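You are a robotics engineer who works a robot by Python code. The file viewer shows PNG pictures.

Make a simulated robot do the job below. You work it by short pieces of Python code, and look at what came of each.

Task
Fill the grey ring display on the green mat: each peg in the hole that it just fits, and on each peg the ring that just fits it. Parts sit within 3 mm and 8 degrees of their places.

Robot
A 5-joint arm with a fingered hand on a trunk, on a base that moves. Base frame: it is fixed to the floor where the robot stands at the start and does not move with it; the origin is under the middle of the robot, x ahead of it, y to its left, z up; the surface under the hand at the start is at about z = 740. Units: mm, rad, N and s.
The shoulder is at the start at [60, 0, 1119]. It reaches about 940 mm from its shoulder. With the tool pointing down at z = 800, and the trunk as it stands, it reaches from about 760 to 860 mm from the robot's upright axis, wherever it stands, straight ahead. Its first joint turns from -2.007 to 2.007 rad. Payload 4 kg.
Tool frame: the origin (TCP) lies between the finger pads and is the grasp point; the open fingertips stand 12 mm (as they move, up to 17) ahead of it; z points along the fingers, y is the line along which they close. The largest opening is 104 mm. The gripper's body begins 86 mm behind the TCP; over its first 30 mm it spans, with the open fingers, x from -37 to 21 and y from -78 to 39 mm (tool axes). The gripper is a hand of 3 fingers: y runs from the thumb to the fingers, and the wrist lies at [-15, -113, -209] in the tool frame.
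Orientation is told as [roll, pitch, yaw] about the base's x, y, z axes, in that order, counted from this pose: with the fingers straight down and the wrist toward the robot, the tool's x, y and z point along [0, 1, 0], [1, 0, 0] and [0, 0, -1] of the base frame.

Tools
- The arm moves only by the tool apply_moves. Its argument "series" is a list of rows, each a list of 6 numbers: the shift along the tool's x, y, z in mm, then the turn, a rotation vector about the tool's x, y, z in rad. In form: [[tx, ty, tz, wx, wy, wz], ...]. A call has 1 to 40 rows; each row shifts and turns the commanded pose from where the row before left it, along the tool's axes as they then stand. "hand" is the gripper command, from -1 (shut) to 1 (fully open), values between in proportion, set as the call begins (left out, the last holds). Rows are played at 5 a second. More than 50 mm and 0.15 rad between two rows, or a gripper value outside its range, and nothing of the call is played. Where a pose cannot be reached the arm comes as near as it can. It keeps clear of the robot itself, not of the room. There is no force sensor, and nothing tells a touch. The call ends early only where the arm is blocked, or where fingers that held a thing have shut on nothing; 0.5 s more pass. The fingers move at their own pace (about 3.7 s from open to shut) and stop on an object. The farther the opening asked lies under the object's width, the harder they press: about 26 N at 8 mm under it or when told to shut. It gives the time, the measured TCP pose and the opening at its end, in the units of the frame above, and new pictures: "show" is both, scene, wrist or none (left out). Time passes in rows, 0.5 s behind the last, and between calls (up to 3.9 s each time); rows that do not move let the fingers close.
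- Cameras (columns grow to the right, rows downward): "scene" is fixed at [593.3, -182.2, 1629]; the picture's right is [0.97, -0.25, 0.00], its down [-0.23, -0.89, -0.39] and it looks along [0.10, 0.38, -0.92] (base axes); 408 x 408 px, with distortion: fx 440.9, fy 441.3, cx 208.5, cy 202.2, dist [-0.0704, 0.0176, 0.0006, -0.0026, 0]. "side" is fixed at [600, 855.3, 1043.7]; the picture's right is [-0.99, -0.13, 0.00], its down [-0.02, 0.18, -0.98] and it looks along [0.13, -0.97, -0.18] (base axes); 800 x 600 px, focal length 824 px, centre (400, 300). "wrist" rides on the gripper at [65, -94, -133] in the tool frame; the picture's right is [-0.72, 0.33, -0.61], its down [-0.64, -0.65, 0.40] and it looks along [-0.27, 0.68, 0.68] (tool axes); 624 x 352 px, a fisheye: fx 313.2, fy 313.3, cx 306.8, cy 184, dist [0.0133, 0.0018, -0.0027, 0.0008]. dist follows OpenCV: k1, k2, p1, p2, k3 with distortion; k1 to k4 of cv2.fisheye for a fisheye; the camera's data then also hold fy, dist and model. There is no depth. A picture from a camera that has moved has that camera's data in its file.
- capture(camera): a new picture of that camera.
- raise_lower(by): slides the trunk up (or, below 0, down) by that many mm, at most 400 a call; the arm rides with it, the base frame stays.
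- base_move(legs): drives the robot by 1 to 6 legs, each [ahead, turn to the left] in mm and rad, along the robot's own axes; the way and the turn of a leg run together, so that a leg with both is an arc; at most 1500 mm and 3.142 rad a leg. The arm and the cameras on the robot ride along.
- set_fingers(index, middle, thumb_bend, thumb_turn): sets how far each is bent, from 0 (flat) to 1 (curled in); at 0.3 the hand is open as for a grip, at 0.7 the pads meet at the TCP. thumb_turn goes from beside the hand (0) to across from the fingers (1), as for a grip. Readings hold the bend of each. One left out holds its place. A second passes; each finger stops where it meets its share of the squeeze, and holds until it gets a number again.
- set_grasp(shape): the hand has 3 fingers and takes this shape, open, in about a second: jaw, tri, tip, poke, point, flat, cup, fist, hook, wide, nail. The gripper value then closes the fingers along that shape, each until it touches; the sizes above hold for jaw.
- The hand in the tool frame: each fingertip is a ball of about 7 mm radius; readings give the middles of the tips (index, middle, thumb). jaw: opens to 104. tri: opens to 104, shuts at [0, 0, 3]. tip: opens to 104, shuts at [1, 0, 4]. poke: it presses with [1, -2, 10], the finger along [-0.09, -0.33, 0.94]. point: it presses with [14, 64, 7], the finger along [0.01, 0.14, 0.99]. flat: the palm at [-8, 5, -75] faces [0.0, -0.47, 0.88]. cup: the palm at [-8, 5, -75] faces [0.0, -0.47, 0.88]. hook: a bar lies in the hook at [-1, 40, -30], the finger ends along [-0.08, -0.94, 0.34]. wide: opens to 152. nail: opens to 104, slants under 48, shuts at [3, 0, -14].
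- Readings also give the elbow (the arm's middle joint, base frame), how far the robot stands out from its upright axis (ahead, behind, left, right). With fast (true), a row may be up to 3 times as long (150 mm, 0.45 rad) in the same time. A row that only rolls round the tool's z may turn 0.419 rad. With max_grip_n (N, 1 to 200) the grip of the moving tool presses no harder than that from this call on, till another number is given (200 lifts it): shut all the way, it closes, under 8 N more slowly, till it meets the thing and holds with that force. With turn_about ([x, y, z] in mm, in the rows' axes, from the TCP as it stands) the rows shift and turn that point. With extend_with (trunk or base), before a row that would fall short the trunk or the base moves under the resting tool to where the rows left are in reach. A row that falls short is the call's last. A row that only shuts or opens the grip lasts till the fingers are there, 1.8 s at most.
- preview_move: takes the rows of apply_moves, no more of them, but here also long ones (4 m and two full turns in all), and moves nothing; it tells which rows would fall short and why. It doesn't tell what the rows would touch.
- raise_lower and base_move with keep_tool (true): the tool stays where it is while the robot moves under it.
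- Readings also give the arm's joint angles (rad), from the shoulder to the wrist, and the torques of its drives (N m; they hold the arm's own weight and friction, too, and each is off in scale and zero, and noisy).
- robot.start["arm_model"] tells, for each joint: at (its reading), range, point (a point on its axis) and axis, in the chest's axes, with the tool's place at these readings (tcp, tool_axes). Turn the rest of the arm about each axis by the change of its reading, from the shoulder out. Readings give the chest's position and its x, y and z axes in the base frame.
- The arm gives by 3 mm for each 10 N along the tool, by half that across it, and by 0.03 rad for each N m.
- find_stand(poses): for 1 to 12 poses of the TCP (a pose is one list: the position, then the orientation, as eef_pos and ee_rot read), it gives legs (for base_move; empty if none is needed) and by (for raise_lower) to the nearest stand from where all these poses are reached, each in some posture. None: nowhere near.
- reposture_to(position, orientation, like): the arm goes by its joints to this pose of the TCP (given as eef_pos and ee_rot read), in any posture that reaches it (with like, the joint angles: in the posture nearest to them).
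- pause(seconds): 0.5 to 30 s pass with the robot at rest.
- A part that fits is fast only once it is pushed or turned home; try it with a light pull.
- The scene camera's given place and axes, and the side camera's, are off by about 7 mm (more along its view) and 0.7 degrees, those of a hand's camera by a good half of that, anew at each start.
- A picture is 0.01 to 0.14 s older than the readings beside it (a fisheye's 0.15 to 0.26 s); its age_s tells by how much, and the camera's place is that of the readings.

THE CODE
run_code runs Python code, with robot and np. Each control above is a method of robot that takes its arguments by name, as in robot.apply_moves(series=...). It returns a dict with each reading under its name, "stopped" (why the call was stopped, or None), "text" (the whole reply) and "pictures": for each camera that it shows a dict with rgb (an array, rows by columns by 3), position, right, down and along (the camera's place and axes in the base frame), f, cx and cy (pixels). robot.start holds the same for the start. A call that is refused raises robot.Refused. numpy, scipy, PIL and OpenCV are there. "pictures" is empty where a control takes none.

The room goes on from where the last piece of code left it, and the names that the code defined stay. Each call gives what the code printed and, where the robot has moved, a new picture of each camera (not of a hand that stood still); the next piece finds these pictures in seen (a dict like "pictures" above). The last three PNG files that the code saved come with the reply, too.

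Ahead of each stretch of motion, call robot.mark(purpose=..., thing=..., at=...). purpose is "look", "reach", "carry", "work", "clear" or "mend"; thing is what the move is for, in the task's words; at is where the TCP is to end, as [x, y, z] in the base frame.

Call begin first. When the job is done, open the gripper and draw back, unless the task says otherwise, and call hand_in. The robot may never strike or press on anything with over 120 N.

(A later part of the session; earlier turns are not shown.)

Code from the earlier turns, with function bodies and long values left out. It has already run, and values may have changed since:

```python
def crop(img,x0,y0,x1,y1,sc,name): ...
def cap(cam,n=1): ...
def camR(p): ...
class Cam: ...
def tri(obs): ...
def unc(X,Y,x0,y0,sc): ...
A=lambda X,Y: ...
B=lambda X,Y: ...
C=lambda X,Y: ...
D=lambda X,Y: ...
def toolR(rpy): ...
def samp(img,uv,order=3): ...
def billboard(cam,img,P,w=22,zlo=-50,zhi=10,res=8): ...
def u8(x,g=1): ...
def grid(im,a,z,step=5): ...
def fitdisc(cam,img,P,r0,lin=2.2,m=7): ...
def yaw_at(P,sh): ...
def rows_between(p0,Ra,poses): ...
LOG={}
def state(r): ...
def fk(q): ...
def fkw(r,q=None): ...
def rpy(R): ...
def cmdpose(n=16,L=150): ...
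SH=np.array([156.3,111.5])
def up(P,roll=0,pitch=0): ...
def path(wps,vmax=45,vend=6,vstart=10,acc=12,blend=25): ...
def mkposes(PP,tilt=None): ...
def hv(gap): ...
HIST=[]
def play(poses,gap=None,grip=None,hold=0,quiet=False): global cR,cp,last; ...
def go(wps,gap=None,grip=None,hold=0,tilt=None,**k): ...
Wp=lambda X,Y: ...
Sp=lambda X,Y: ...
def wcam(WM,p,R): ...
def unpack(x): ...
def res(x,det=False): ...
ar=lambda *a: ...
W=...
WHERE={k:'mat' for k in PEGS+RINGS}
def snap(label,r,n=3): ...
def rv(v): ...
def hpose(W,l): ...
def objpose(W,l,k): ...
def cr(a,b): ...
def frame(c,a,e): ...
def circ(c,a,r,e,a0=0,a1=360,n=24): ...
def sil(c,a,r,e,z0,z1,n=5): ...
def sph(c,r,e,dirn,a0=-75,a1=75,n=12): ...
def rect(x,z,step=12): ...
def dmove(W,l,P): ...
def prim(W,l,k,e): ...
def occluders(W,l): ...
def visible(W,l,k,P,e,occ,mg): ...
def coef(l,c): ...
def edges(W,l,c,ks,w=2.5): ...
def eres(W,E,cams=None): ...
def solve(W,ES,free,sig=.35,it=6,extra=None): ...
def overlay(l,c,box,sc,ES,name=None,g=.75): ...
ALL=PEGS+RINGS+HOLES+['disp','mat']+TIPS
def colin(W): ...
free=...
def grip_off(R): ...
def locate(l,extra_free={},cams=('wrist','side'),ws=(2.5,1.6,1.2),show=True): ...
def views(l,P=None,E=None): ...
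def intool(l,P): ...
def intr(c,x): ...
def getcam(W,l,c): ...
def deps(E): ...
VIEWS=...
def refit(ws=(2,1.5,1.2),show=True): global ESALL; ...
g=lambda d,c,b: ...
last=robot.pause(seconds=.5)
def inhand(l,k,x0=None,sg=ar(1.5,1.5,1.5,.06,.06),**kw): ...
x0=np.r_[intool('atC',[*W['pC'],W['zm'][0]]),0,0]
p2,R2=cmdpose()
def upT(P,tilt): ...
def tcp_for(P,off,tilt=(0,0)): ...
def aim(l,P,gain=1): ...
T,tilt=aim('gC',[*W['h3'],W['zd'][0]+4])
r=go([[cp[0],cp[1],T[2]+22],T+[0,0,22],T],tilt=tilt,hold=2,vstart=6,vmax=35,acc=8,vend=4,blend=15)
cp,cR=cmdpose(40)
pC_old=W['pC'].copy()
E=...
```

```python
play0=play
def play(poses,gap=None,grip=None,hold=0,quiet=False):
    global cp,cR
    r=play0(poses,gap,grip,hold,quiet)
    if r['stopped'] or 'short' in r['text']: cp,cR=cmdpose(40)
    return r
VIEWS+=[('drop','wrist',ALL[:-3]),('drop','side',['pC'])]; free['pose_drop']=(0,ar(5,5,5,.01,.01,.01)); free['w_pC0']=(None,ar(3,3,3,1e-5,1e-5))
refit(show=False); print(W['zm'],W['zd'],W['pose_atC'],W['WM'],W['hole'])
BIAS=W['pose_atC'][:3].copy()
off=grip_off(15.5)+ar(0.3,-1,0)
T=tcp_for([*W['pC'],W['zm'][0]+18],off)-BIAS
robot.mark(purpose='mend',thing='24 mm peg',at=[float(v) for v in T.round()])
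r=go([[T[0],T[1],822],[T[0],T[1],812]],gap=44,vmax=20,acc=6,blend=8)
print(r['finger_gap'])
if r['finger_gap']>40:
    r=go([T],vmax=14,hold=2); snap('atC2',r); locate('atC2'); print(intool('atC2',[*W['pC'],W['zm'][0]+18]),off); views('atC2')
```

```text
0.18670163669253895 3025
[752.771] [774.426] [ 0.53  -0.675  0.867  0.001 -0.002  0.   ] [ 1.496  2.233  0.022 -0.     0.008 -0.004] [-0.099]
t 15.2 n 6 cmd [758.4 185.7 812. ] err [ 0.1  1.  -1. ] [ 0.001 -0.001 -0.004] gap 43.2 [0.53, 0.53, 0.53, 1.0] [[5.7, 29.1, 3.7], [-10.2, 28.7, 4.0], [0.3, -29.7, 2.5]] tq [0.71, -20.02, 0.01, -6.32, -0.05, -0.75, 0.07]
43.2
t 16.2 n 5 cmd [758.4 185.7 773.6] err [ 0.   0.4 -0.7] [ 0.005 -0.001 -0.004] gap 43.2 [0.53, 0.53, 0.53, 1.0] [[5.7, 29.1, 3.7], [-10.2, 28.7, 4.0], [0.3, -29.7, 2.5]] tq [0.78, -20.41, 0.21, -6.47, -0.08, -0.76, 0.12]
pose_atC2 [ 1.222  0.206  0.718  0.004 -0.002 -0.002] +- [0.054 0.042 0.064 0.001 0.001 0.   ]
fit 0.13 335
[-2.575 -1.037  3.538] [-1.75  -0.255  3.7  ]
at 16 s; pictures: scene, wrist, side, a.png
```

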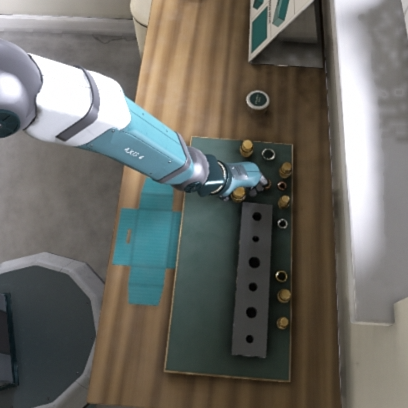

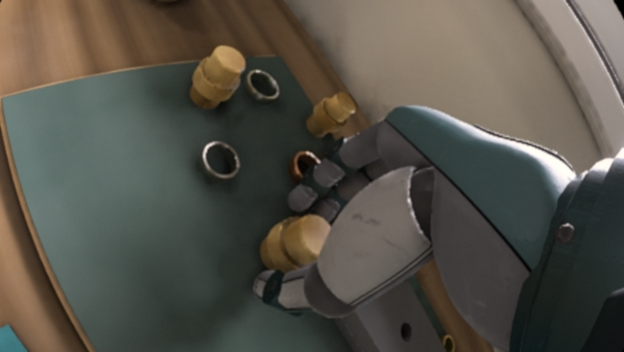

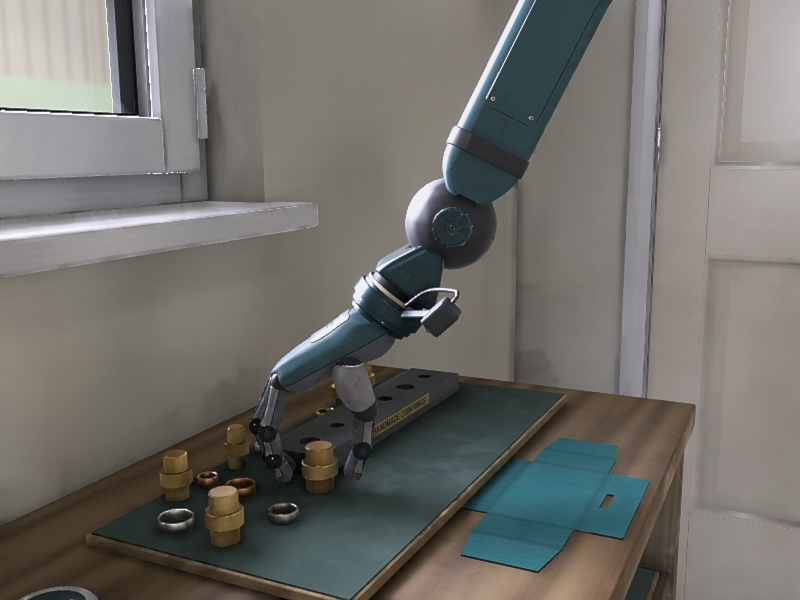

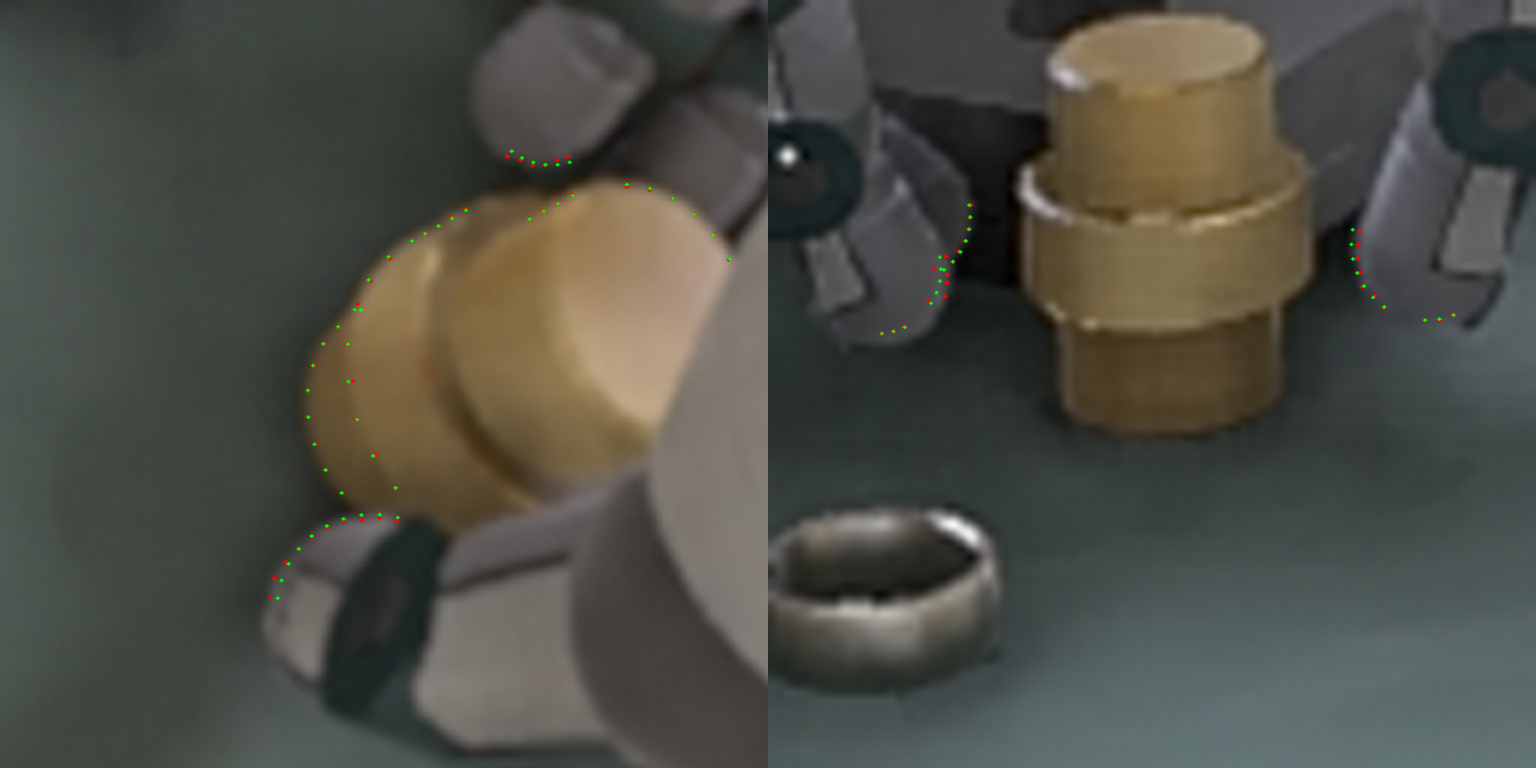

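```python
def locate(l,extra_free={},cams=('wrist','side'),ws=(3,2,1.3),show=True):
    fr={'pose_'+l:(np.r_[BIAS,0,0,0],ar(1,1,1,.003,.003,.003))}; fr.update(extra_free)
    if not W['pose_'+l].any(): W['pose_'+l][:3]=BIAS
    for w in ws:
        E=[]
        for c in cams: E+=edges(W,l,c,ALL[:-3],w if c!='scene' else min(w,1.5))
        E=[e for e in E if deps(e)&set(fr)]
        sd,m,n=solve(W,E,fr,it=4,sig=max(.35,w/5))
    LOG[l]['E']=E; LOG[l]['free']=fr
    if show:
        for k in fr: print(k,W[k],'+-',sd[k])
        print('fit',round(m,2),n)
    return E
x0=np.r_[intool('atC2',[*W['pC'],W['zm'][0]]),0,0]
r=play([],gap=0,grip=15,hold=1); snap('gC2',r); inhand('gC2','pC',x0); print(x0); views('gC2')
```

```text
t 17.9 n 1 cmd [758.4 185.7 773.6] err [ 0.2  0.3 -0.8] [ 0.005 -0.001 -0.004] gap 21.8 [0.64, 0.62, 0.59, 1.0] [[6.7, 15.9, 3.4], [-11.3, 18.6, 4.5], [0.1, -21.0, 2.9]] tq [1.59, -19.98, -0.15, -6.11, -0.03, -0.69, 0.1]
pose_gC2 [ 0.871  0.127  0.665  0.004 -0.004 -0.002] +- [0.075 0.077 0.081 0.001 0.001 0.001]
hand_gC2 [-4.466 -1.58  20.862  0.001  0.016] +- [0.121 0.154 0.128 0.005 0.006]
fit 0.18 339
[-2.645 -1.087 21.538  0.     0.   ]
at 18 s; pictures: scene, wrist, side, a.png
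```

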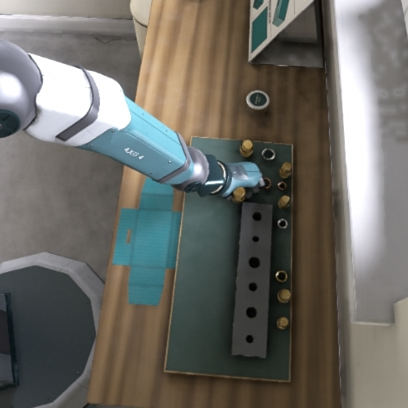

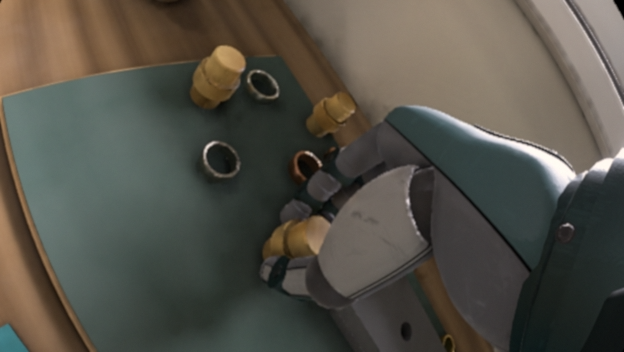

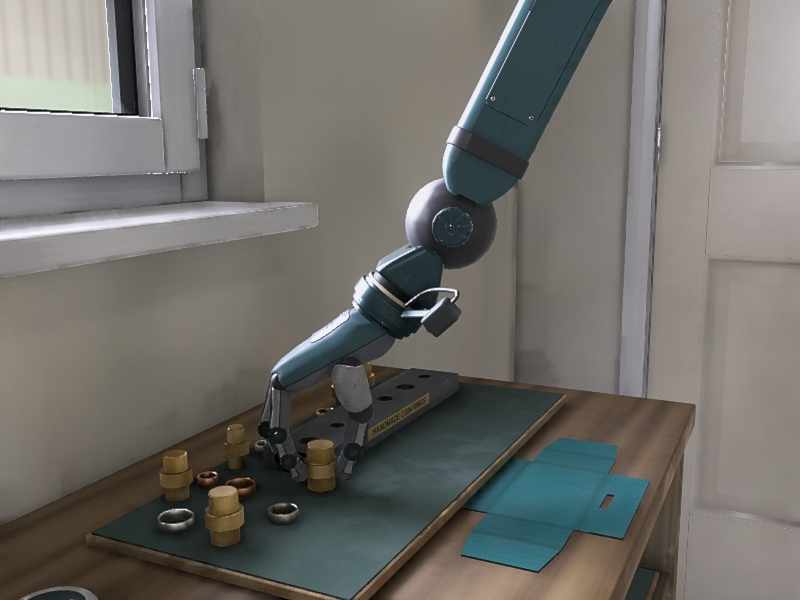

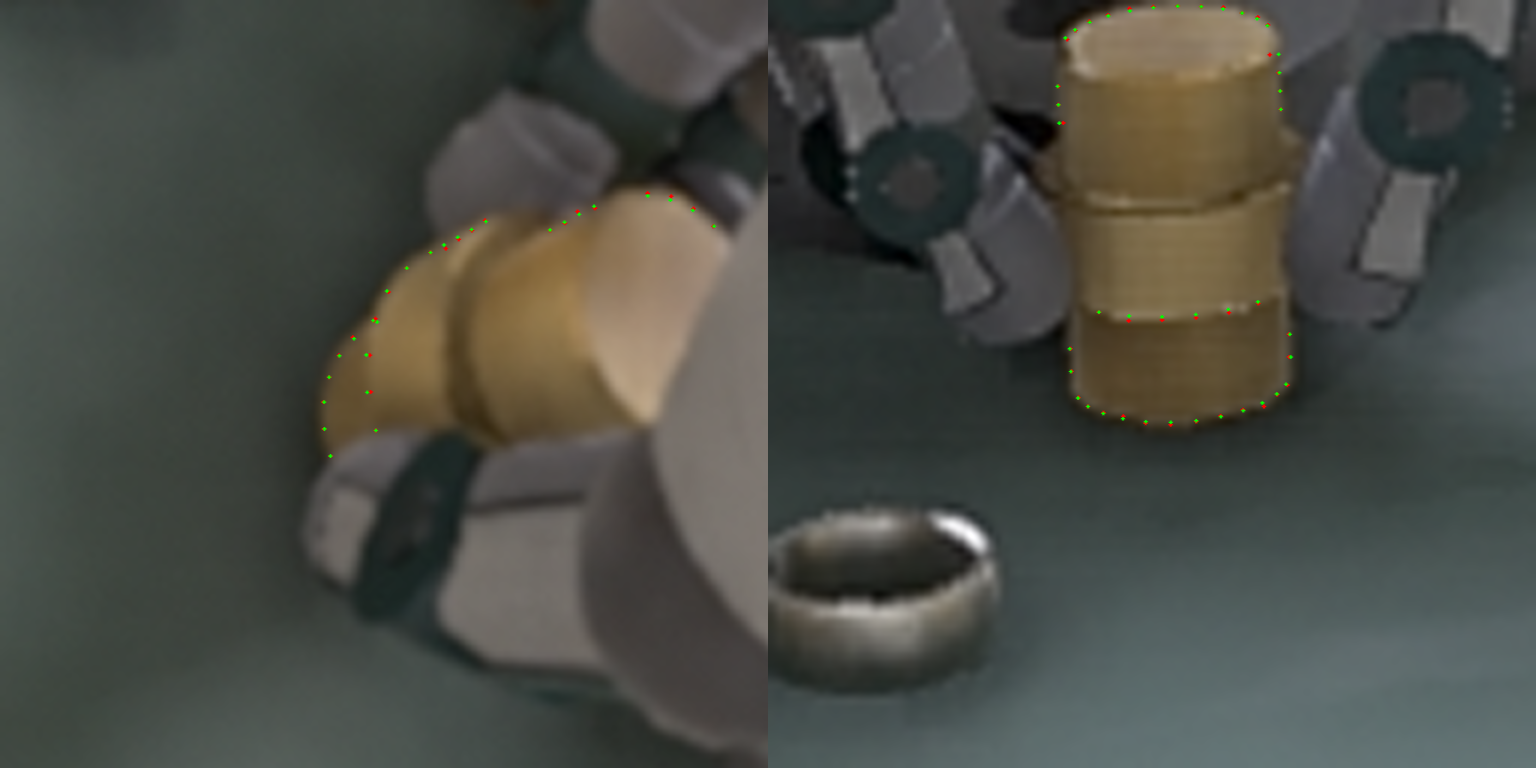

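```python
robot.mark(purpose='carry',thing='24 mm peg',at=[750,34,787])
r=go([cp+[0,0,8]],vmax=4,vstart=4,vend=4,hold=1); snap('lC2',r); inhand('lC2','pC',W['hand_gC2']); views('lC2')
```

```text
t 18.6 n 3 cmd [758.4 185.7 781.6] err [-0.4  0.3  0.9] [ 0.005 -0.001 -0.004] gap 21.3 [0.64, 0.62, 0.6, 1.0] [[6.7, 15.9, 3.4], [-11.3, 18.6, 4.5], [0.1, -21.0, 2.9]] tq [1.05, -18.96, 0.29, -6.01, -0.05, -0.6, 0.05]
pose_lC2 [ 0.963  0.167 -1.791  0.004 -0.003 -0.002] +- [0.076 0.082 0.086 0.001 0.001 0.001]
hand_lC2 [-3.98  -1.722 19.25  -0.01   0.009] +- [0.145 0.176 0.137 0.006 0.006]
fit 0.2 338
at 19 s; pictures: scene, wrist, side, a.png
```

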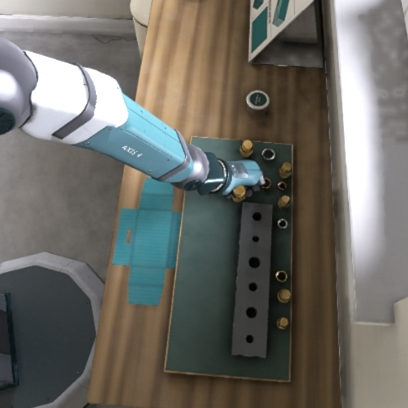

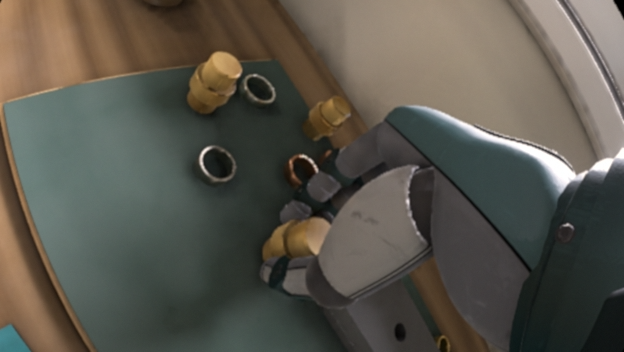

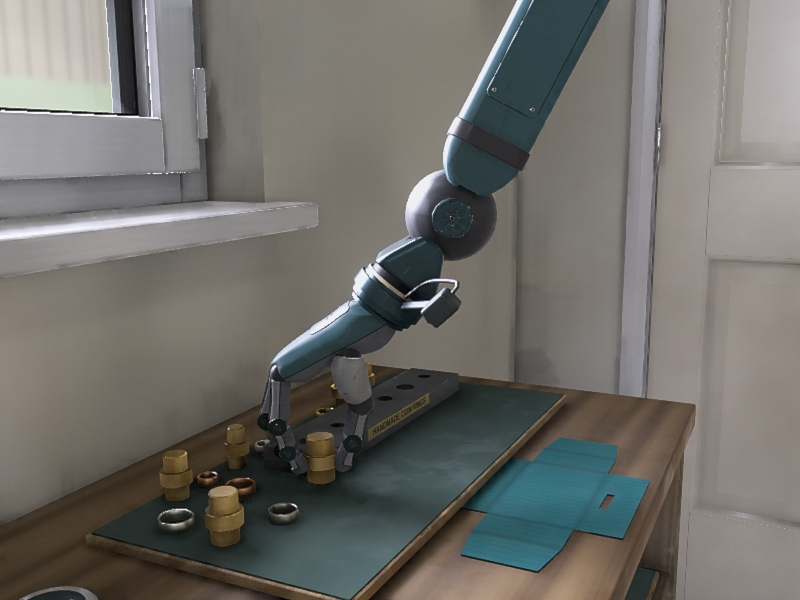

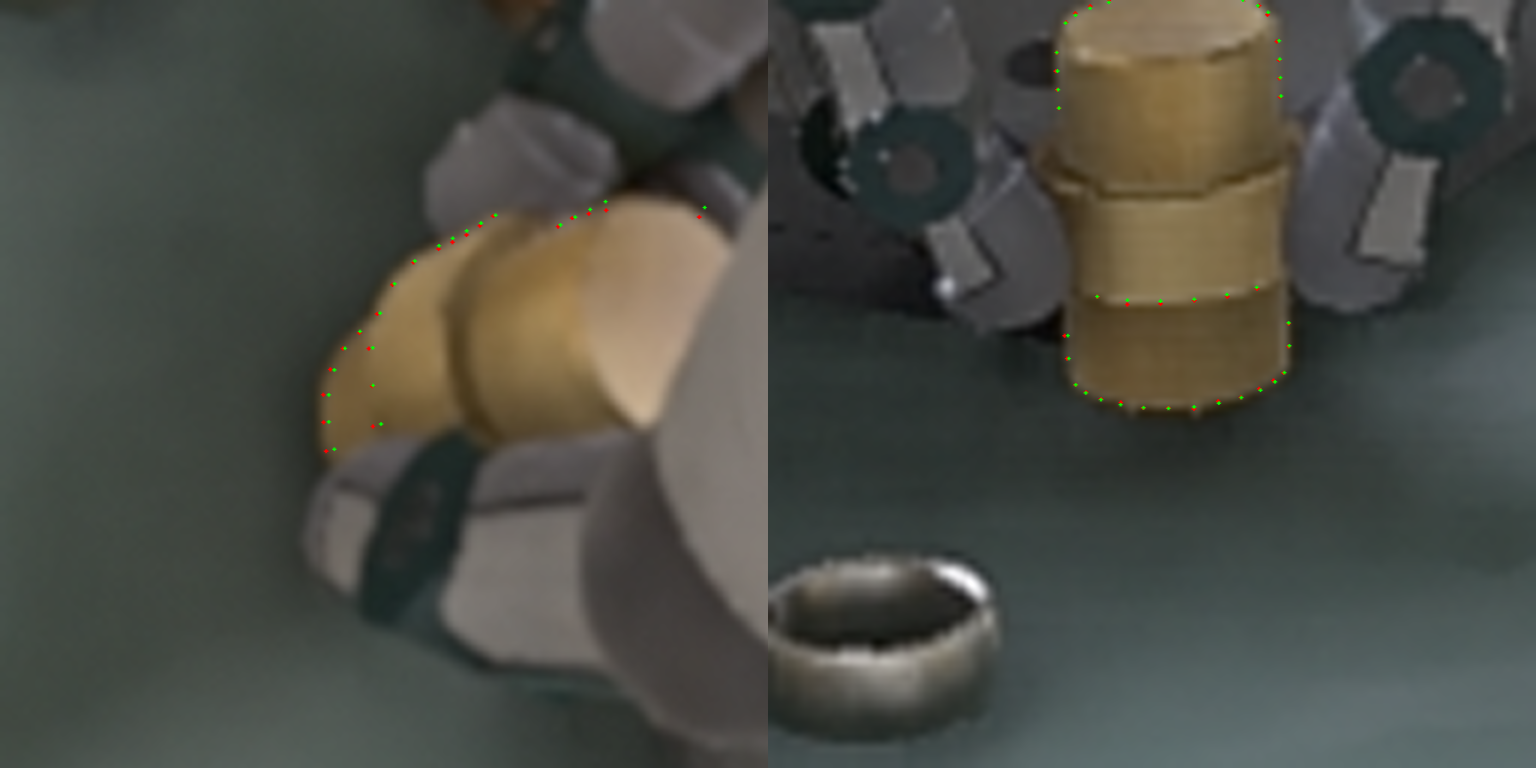

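```python
T,tilt=aim('gC2',[*W['h3'],W['zd'][0]+3],gain=.7)
r=go([[cp[0],cp[1],T[2]+18],T+[0,0,18],T],tilt=tilt,hold=3,vstart=5,vmax=25,acc=5,vend=4,blend=12)
if not r['stopped']:
    snap('hC',r); inhand('hC','pC',W['hand_gC2']); views('hC'); print(objpose(W,'hC','pC'),W['h3'],W['zd'])
    overlay('hC','wrist',(0,0,500,352),3,LOG['hC']['E'],'b.png');
```

```text
t 21.7 n 15 cmd [749.3  33.6 797.6] err [ 0.3  0.5 -0.7] [ 0.001  0.002 -0.002] gap 21.3 [0.64, 0.62, 0.6, 1.0] [[6.7, 15.9, 3.4], [-11.3, 18.6, 4.5], [0.1, -21.0, 2.9]] tq [0.81, -19.38, 0.18, -6.17, -0.04, -0.7, 0.05]
pose_hC [ 0.044 -0.02   1.239  0.003 -0.001  0.   ] +- [0.047 0.048 0.06  0.    0.001 0.   ]
hand_hC [-4.392 -1.554 21.029 -0.005  0.006] +- [0.116 0.159 0.11  0.005 0.007]
fit 0.19 480
(array([747.385,  29.566, 777.816]), array([-0.007, -0.008,  1.   ])) [748.151  29.57 ] [774.426]
at 22 s; pictures: scene, wrist, side, a.png, b.png
```

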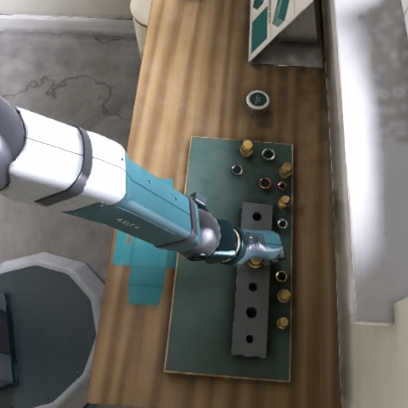

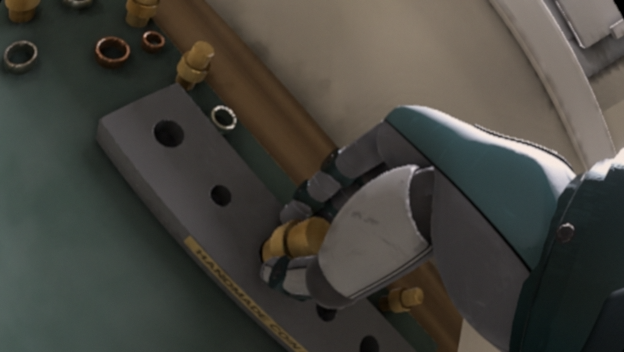

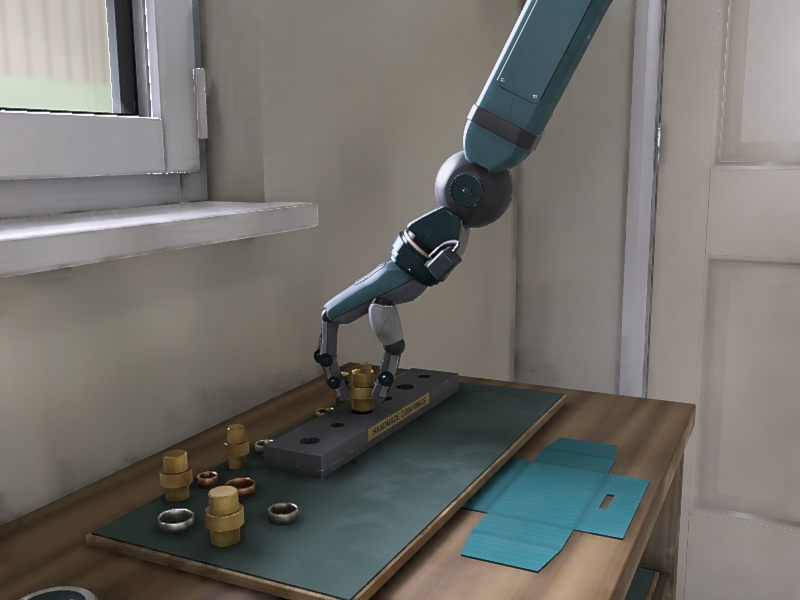

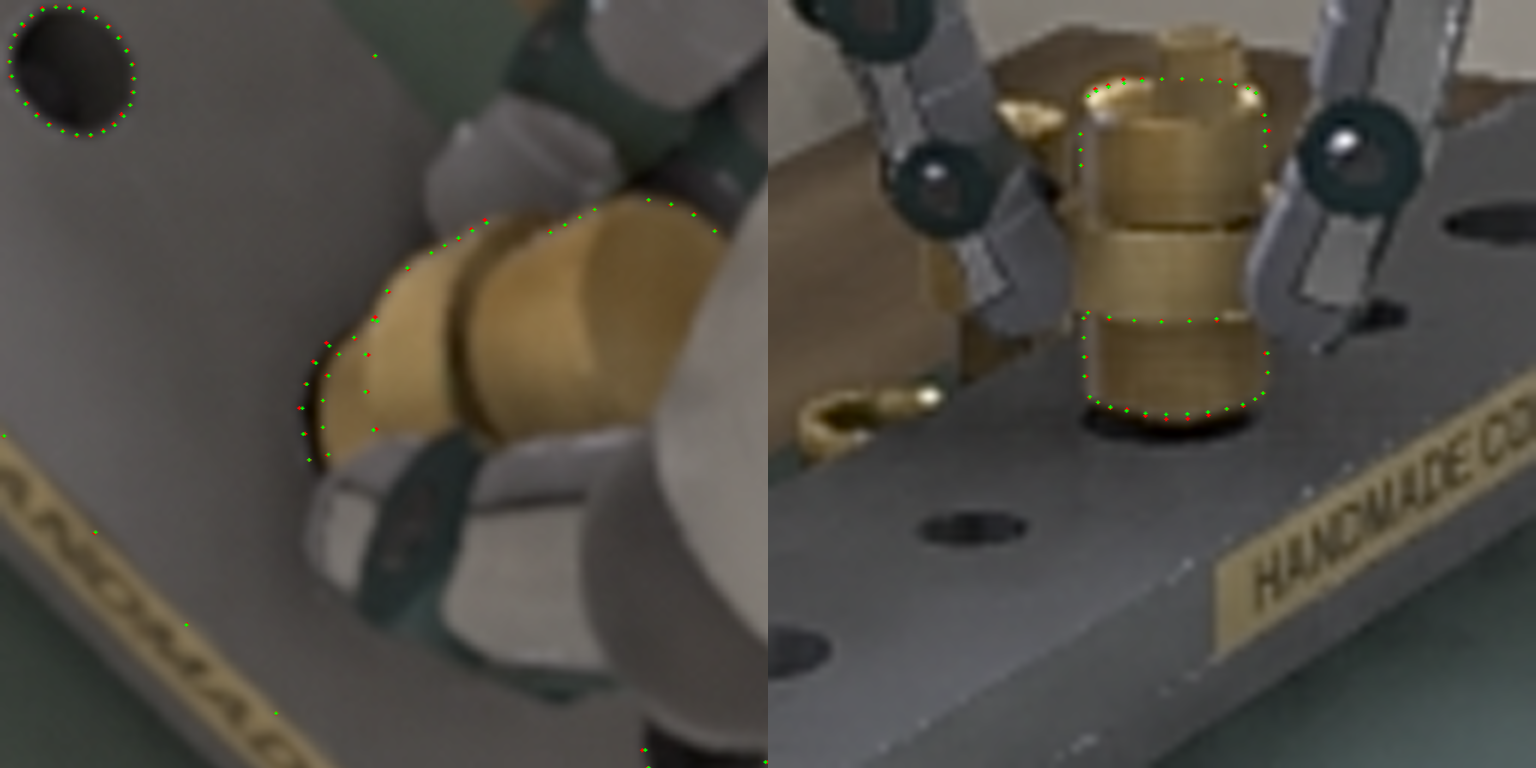

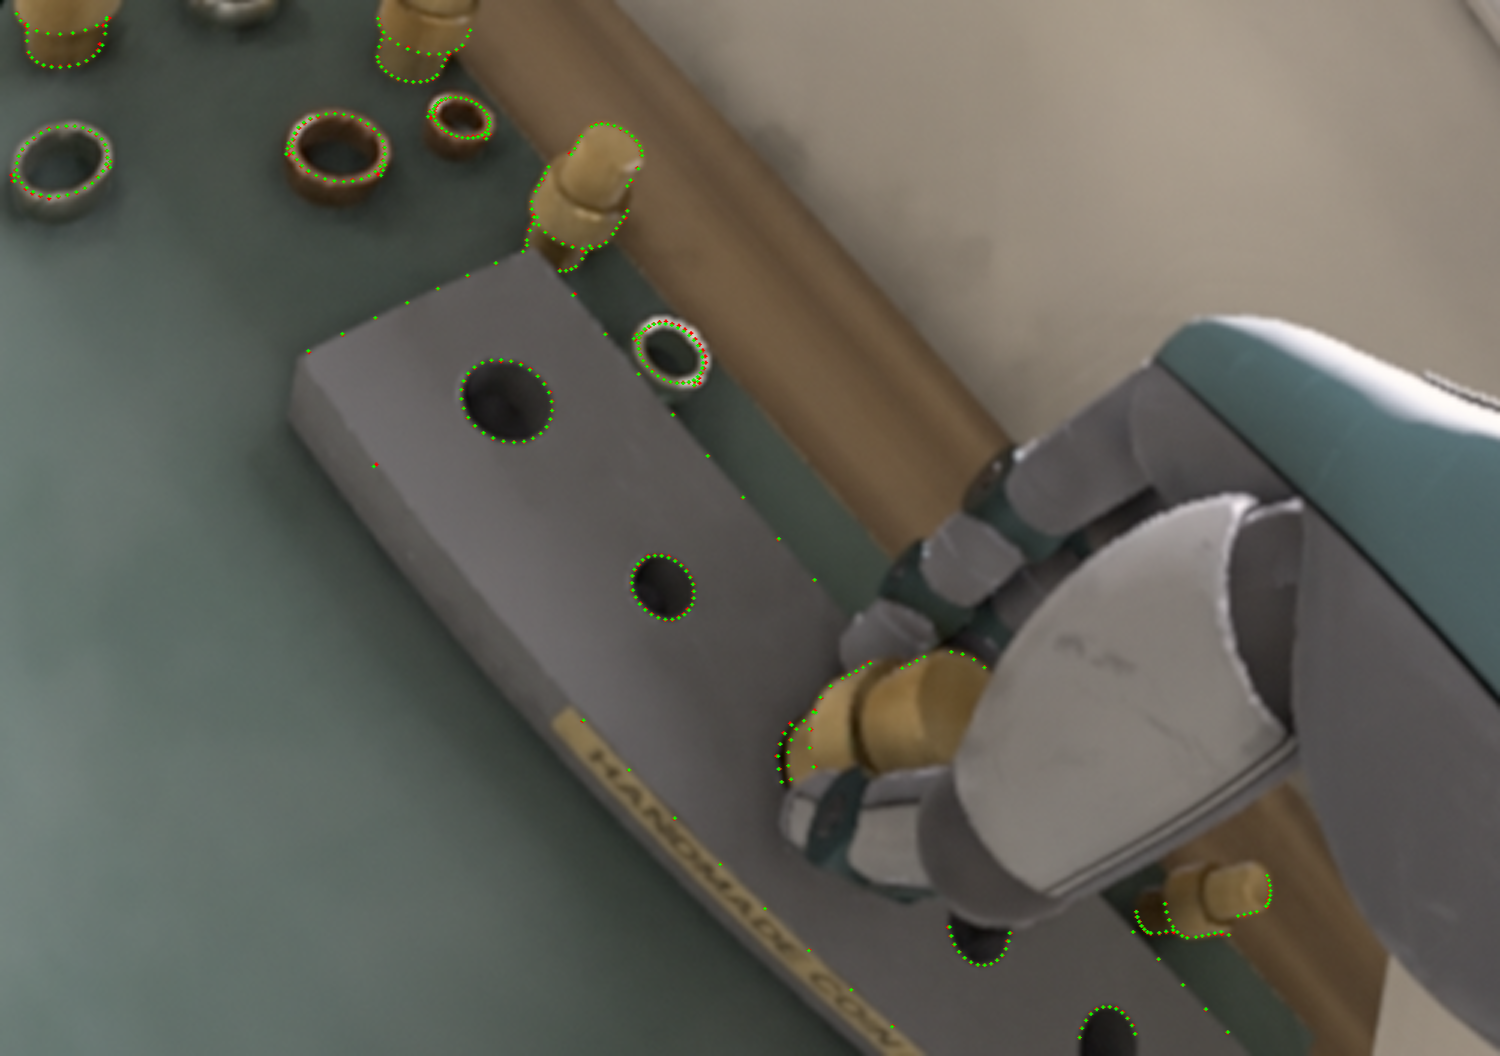

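```python
c,a=objpose(W,'hC','pC'); e=np.r_[W['h3'],W['zd']]-c
robot.mark(purpose='work',thing='24 mm peg into its hole',at=[float(v) for v in (cp+e-[0,0,8]).round()])
p0=cp.copy(); zs=[-.5,e[2]+.8,e[2]-1,e[2]-3,e[2]-5]
r=play(mkposes([p0+[e[0],e[1],z] for z in zs],tilt),hold=3)
snap('iC',r); inhand('iC','pC',W['hand_hC']); views('iC'); print(objpose(W,'iC','pC'),W['h3'],W['zd'])
```

```text
t 23.4 n 8 cmd [750.1  33.6 789.2] err [-0.4  0.1  2.5] [-0.    -0.004 -0.001] gap 22.4 [0.65, 0.63, 0.59, 1.0] [[6.8, 13.8, 3.6], [-11.4, 16.2, 3.3], [-1.3, -20.6, 3.1]] tq [2.2, -15.88, -0.07, -4.93, -0.03, -0.35, 0.02]
pose_iC [ 0.995  0.29   4.232  0.002 -0.005  0.001] +- [0.046 0.048 0.057 0.    0.001 0.   ]
hand_iC [-6.092 -1.332 19.523  0.058 -0.019] +- [0.214 0.248 0.138 0.009 0.009]
fit 0.17 441
(array([749.12 ,  28.133, 773.922]), array([-0.026,  0.06 ,  0.998])) [748.151  29.57 ] [774.426]
at 23 s; pictures: scene, wrist, side, a.png
```

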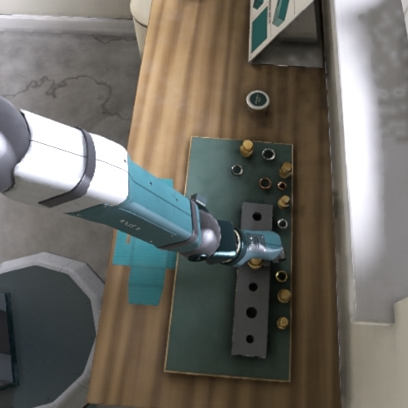

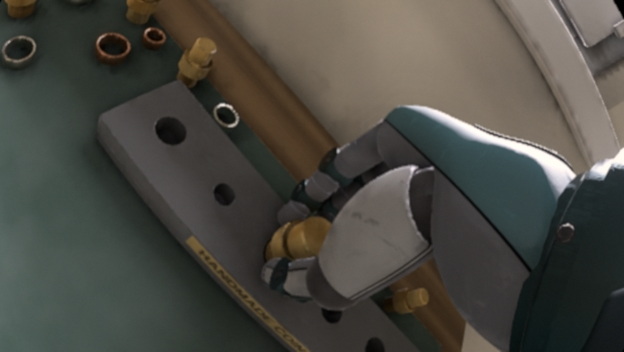

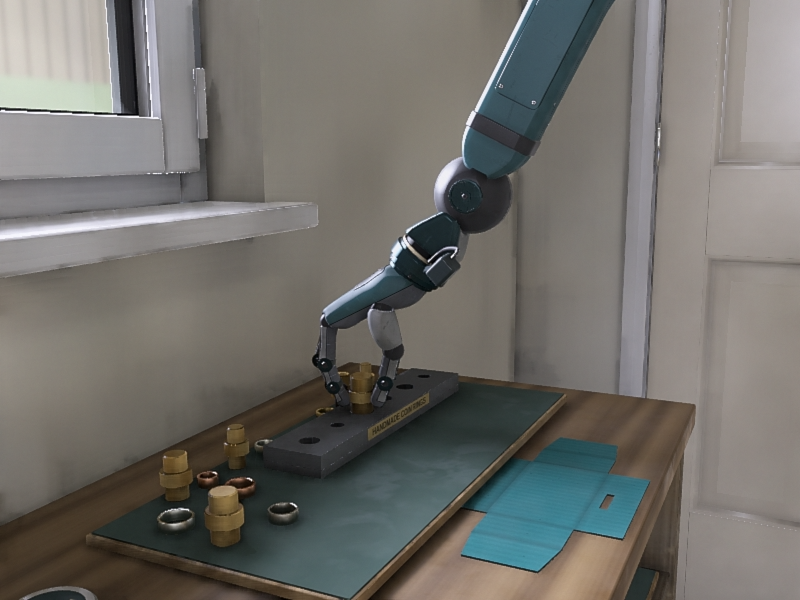

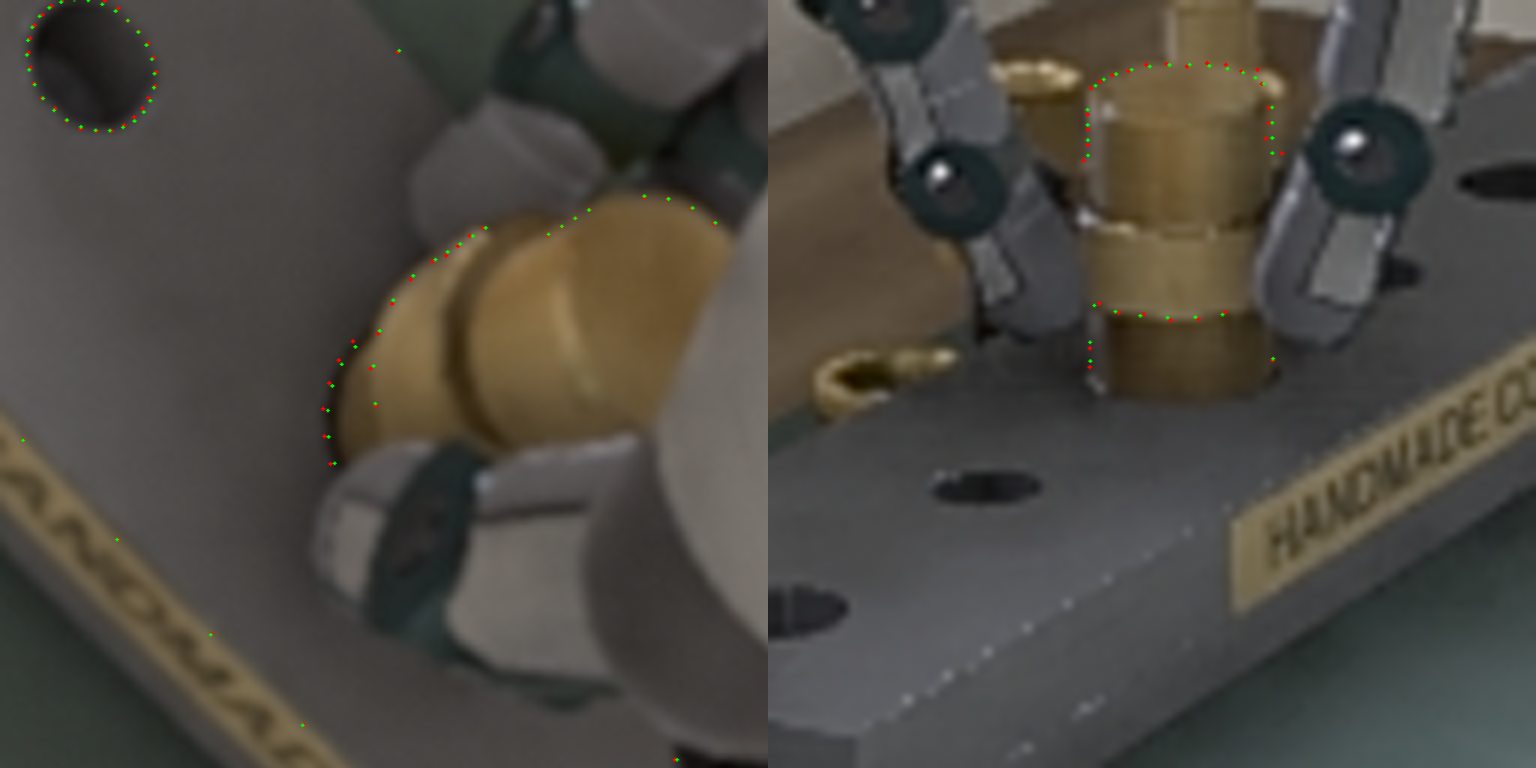

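```python
p0=cp.copy()
r=play(mkposes([p0+[-.2,.3,1.0],p0+[-.5,.8,1.0],p0+[-.8,1.2,1.0],p0+[-1.05,1.6,1.0]],tilt),hold=3)
snap('iC2',r); inhand('iC2','pC',W['hand_iC']); views('iC2'); print(objpose(W,'iC2','pC'),W['h3'],W['zd'])
```

```text
t 24.9 n 7 cmd [749.   35.2 790.2] err [ 0.5 -0.7  0.3] [-0.    -0.    -0.004] gap 21.4 [0.64, 0.62, 0.59, 1.0] [[7.0, 14.4, 3.5], [-10.6, 17.9, 4.0], [1.3, -20.8, 1.7]] tq [1.02, -19.89, 0.54, -6.44, -0.02, -0.76, 0.11]
pose_iC2 [ 0.888 -0.23   1.442  0.004 -0.003 -0.001] +- [0.046 0.046 0.058 0.    0.001 0.   ]
hand_iC2 [-5.774 -1.052 19.977  0.073 -0.009] +- [0.216 0.357 0.168 0.009 0.013]
fit 0.14 438
(array([748.25 ,  29.524, 771.675]), array([-0.011,  0.07 ,  0.997])) [748.151  29.57 ] [774.426]
at 25 s; pictures: scene, wrist, side, a.png
```

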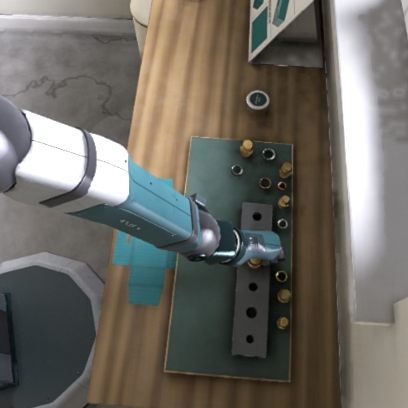

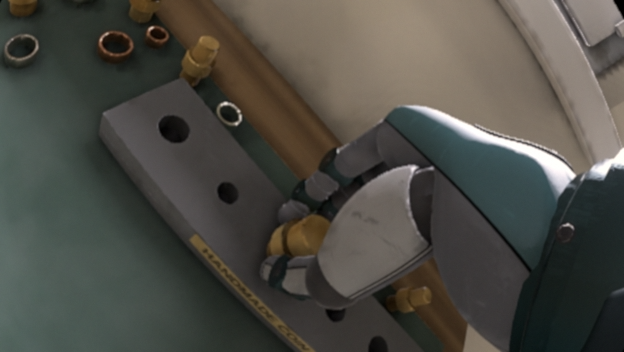

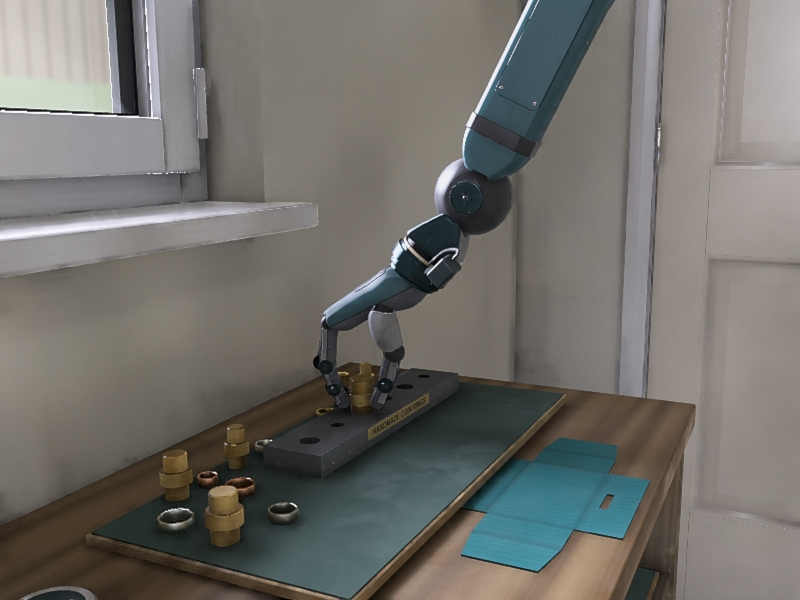

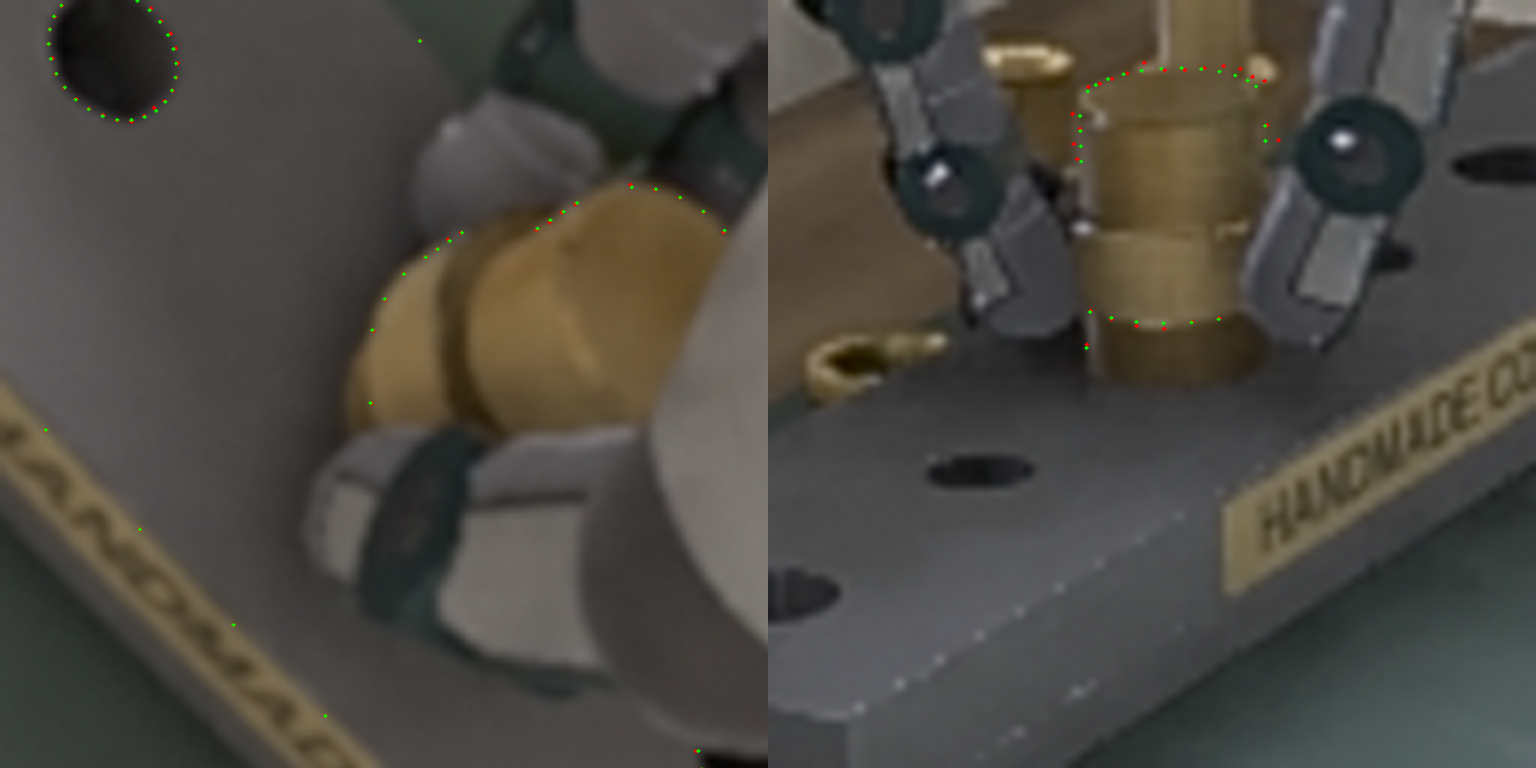

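```python
def grip_pt(l): x=W['hand_'+l]; h=x[2]-3.5; return x[:3]+h*ar(x[3],x[4],-1),h
gp,h=grip_pt('iC2'); tilt=[.03,0]
T=tcp_for([*W['h3'],W['zd'][0]-7+h],gp,tilt)-W['pose_iC2'][:3]; print(T-cp)
r=go([T],tilt=tilt,vmax=1.5,vstart=1.5,vend=1.5,hold=3)
snap('iC3',r); inhand('iC3','pC',W['hand_iC2']); views('iC3'); print(objpose(W,'iC3','pC'),W['h3'],W['zd'])
```

```text
[ 0.29  -1.289 -4.153]
t 26.2 n 6 cmd [749.3  34.  786.1] err [0.2 0.6 0.1] [-0.002 -0.002 -0.002] gap 21.3 [0.64, 0.62, 0.59, 1.0] [[6.9, 14.2, 3.9], [-10.6, 17.9, 4.0], [-1.1, -20.4, 3.2]] tq [1.41, -19.55, 0.3, -6.26, -0.07, -0.66, 0.07]
pose_iC3 [ 0.774  0.504  1.444  0.002 -0.004  0.   ] +- [0.045 0.045 0.057 0.    0.001 0.   ]
hand_iC3 [-5.862 -0.805 20.293  0.064 -0.006] +- [0.214 0.427 0.138 0.009 0.014]
fit 0.19 425
(array([748.369,  29.495, 767.065]), array([-0.003,  0.033,  0.999])) [748.151  29.57 ] [774.426]
at 26 s; pictures: scene, wrist, side, a.png
```

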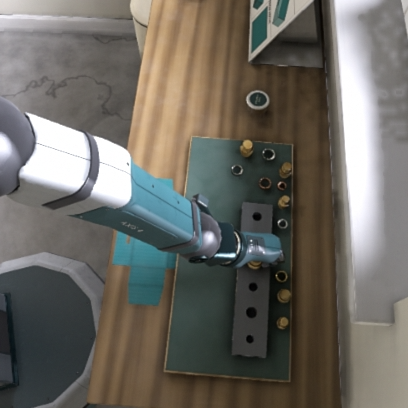

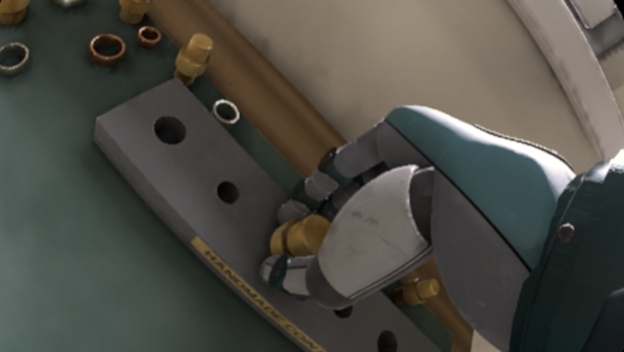

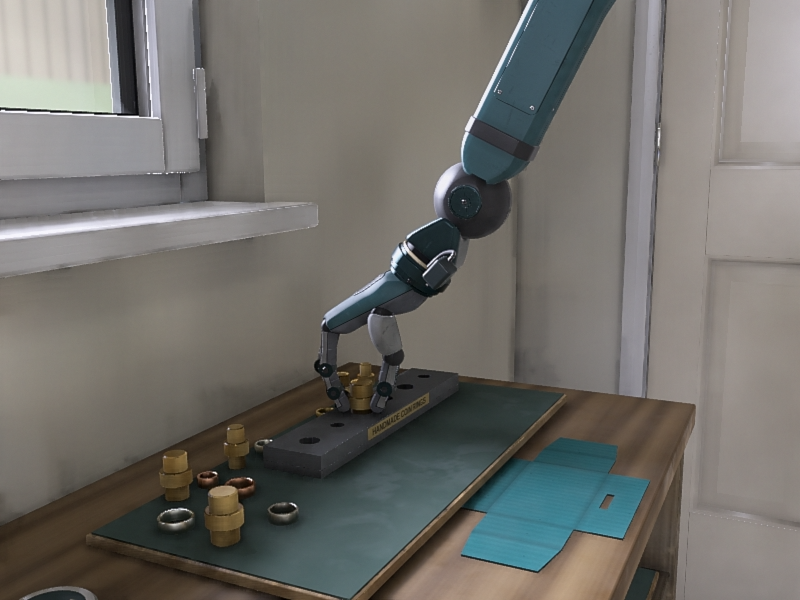

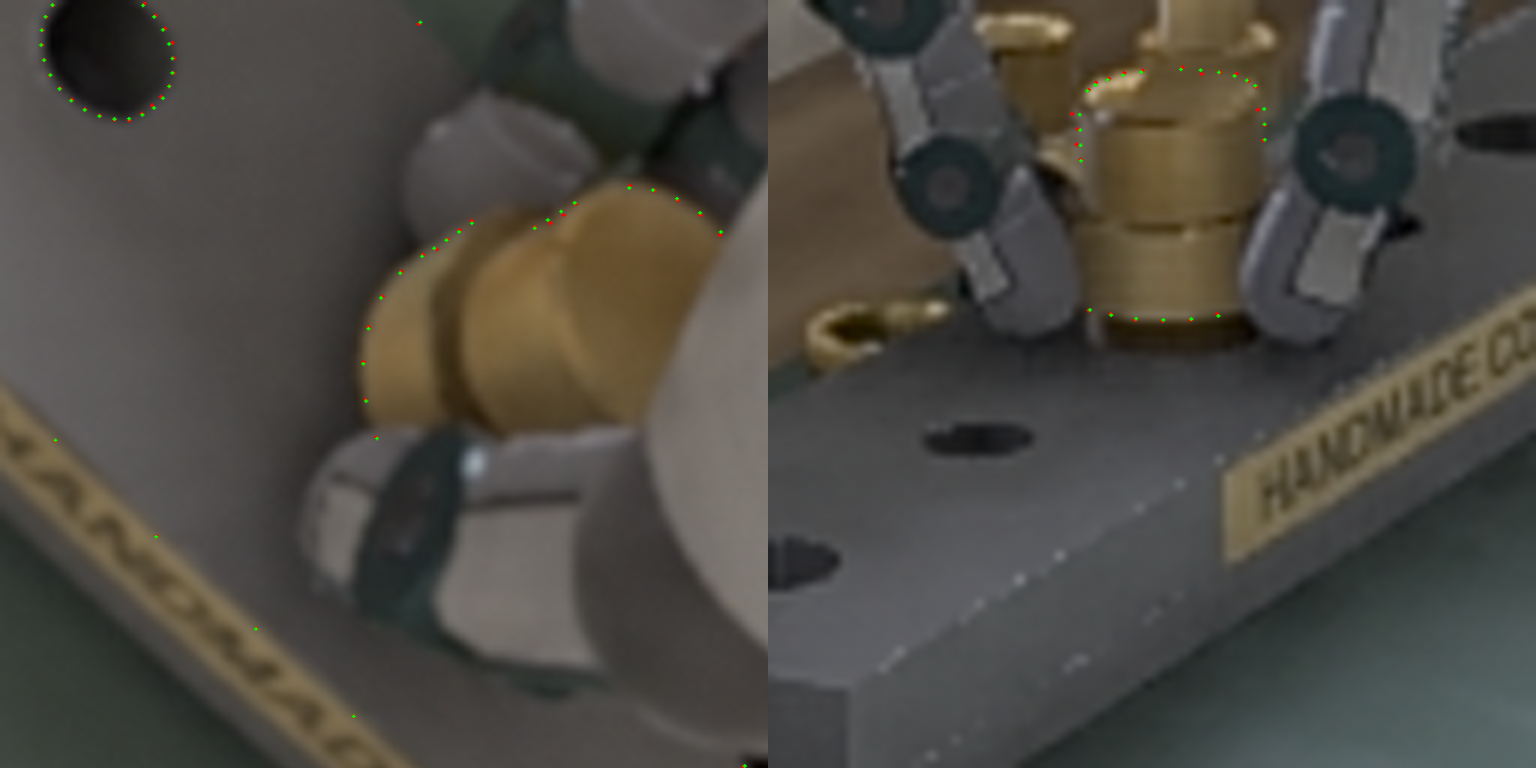

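```python
def placed(l,k,P,**kw):
    nm='w_'+k; W[nm]=np.r_[P,0,0]; LOG[l]['where'][k]=nm; WHERE[k]=nm
    locate(l,{nm:(np.r_[P,0,0],ar(1,1,3,.03,.03))},**kw); print('offset from place',W[nm][:3]-P)
robot.mark(purpose='clear',thing='24 mm peg',at=[float(v) for v in (cp+[0,0,40]).round()])
r=play([],gap=40,hold=3); snap('oC',r); placed('oC','pC',np.r_[W['h3'],W['zd']-14]); views('oC')
```

```text
t 27.6 n 3 cmd [749.3  34.  786.1] err [0.2 0.6 0.1] [-0.002 -0.002 -0.002] gap 39.2 [0.54, 0.55, 0.54, 1.0] [[5.4, 26.1, 4.3], [-10.6, 27.2, 3.4], [-0.1, -28.0, 2.7]] tq [1.4, -19.51, -0.17, -6.6, -0.08, -0.64, 0.09]
pose_oC [ 0.671  0.453  1.55   0.002 -0.004  0.   ] +- [0.05  0.046 0.063 0.    0.001 0.   ]
w_pC [748.203  29.463 760.984   0.001   0.009] +- [0.327 0.293 0.133 0.011 0.011]
fit 0.19 411
offset from place [ 0.052 -0.107  0.558]
at 28 s; pictures: scene, wrist, side, a.png
```

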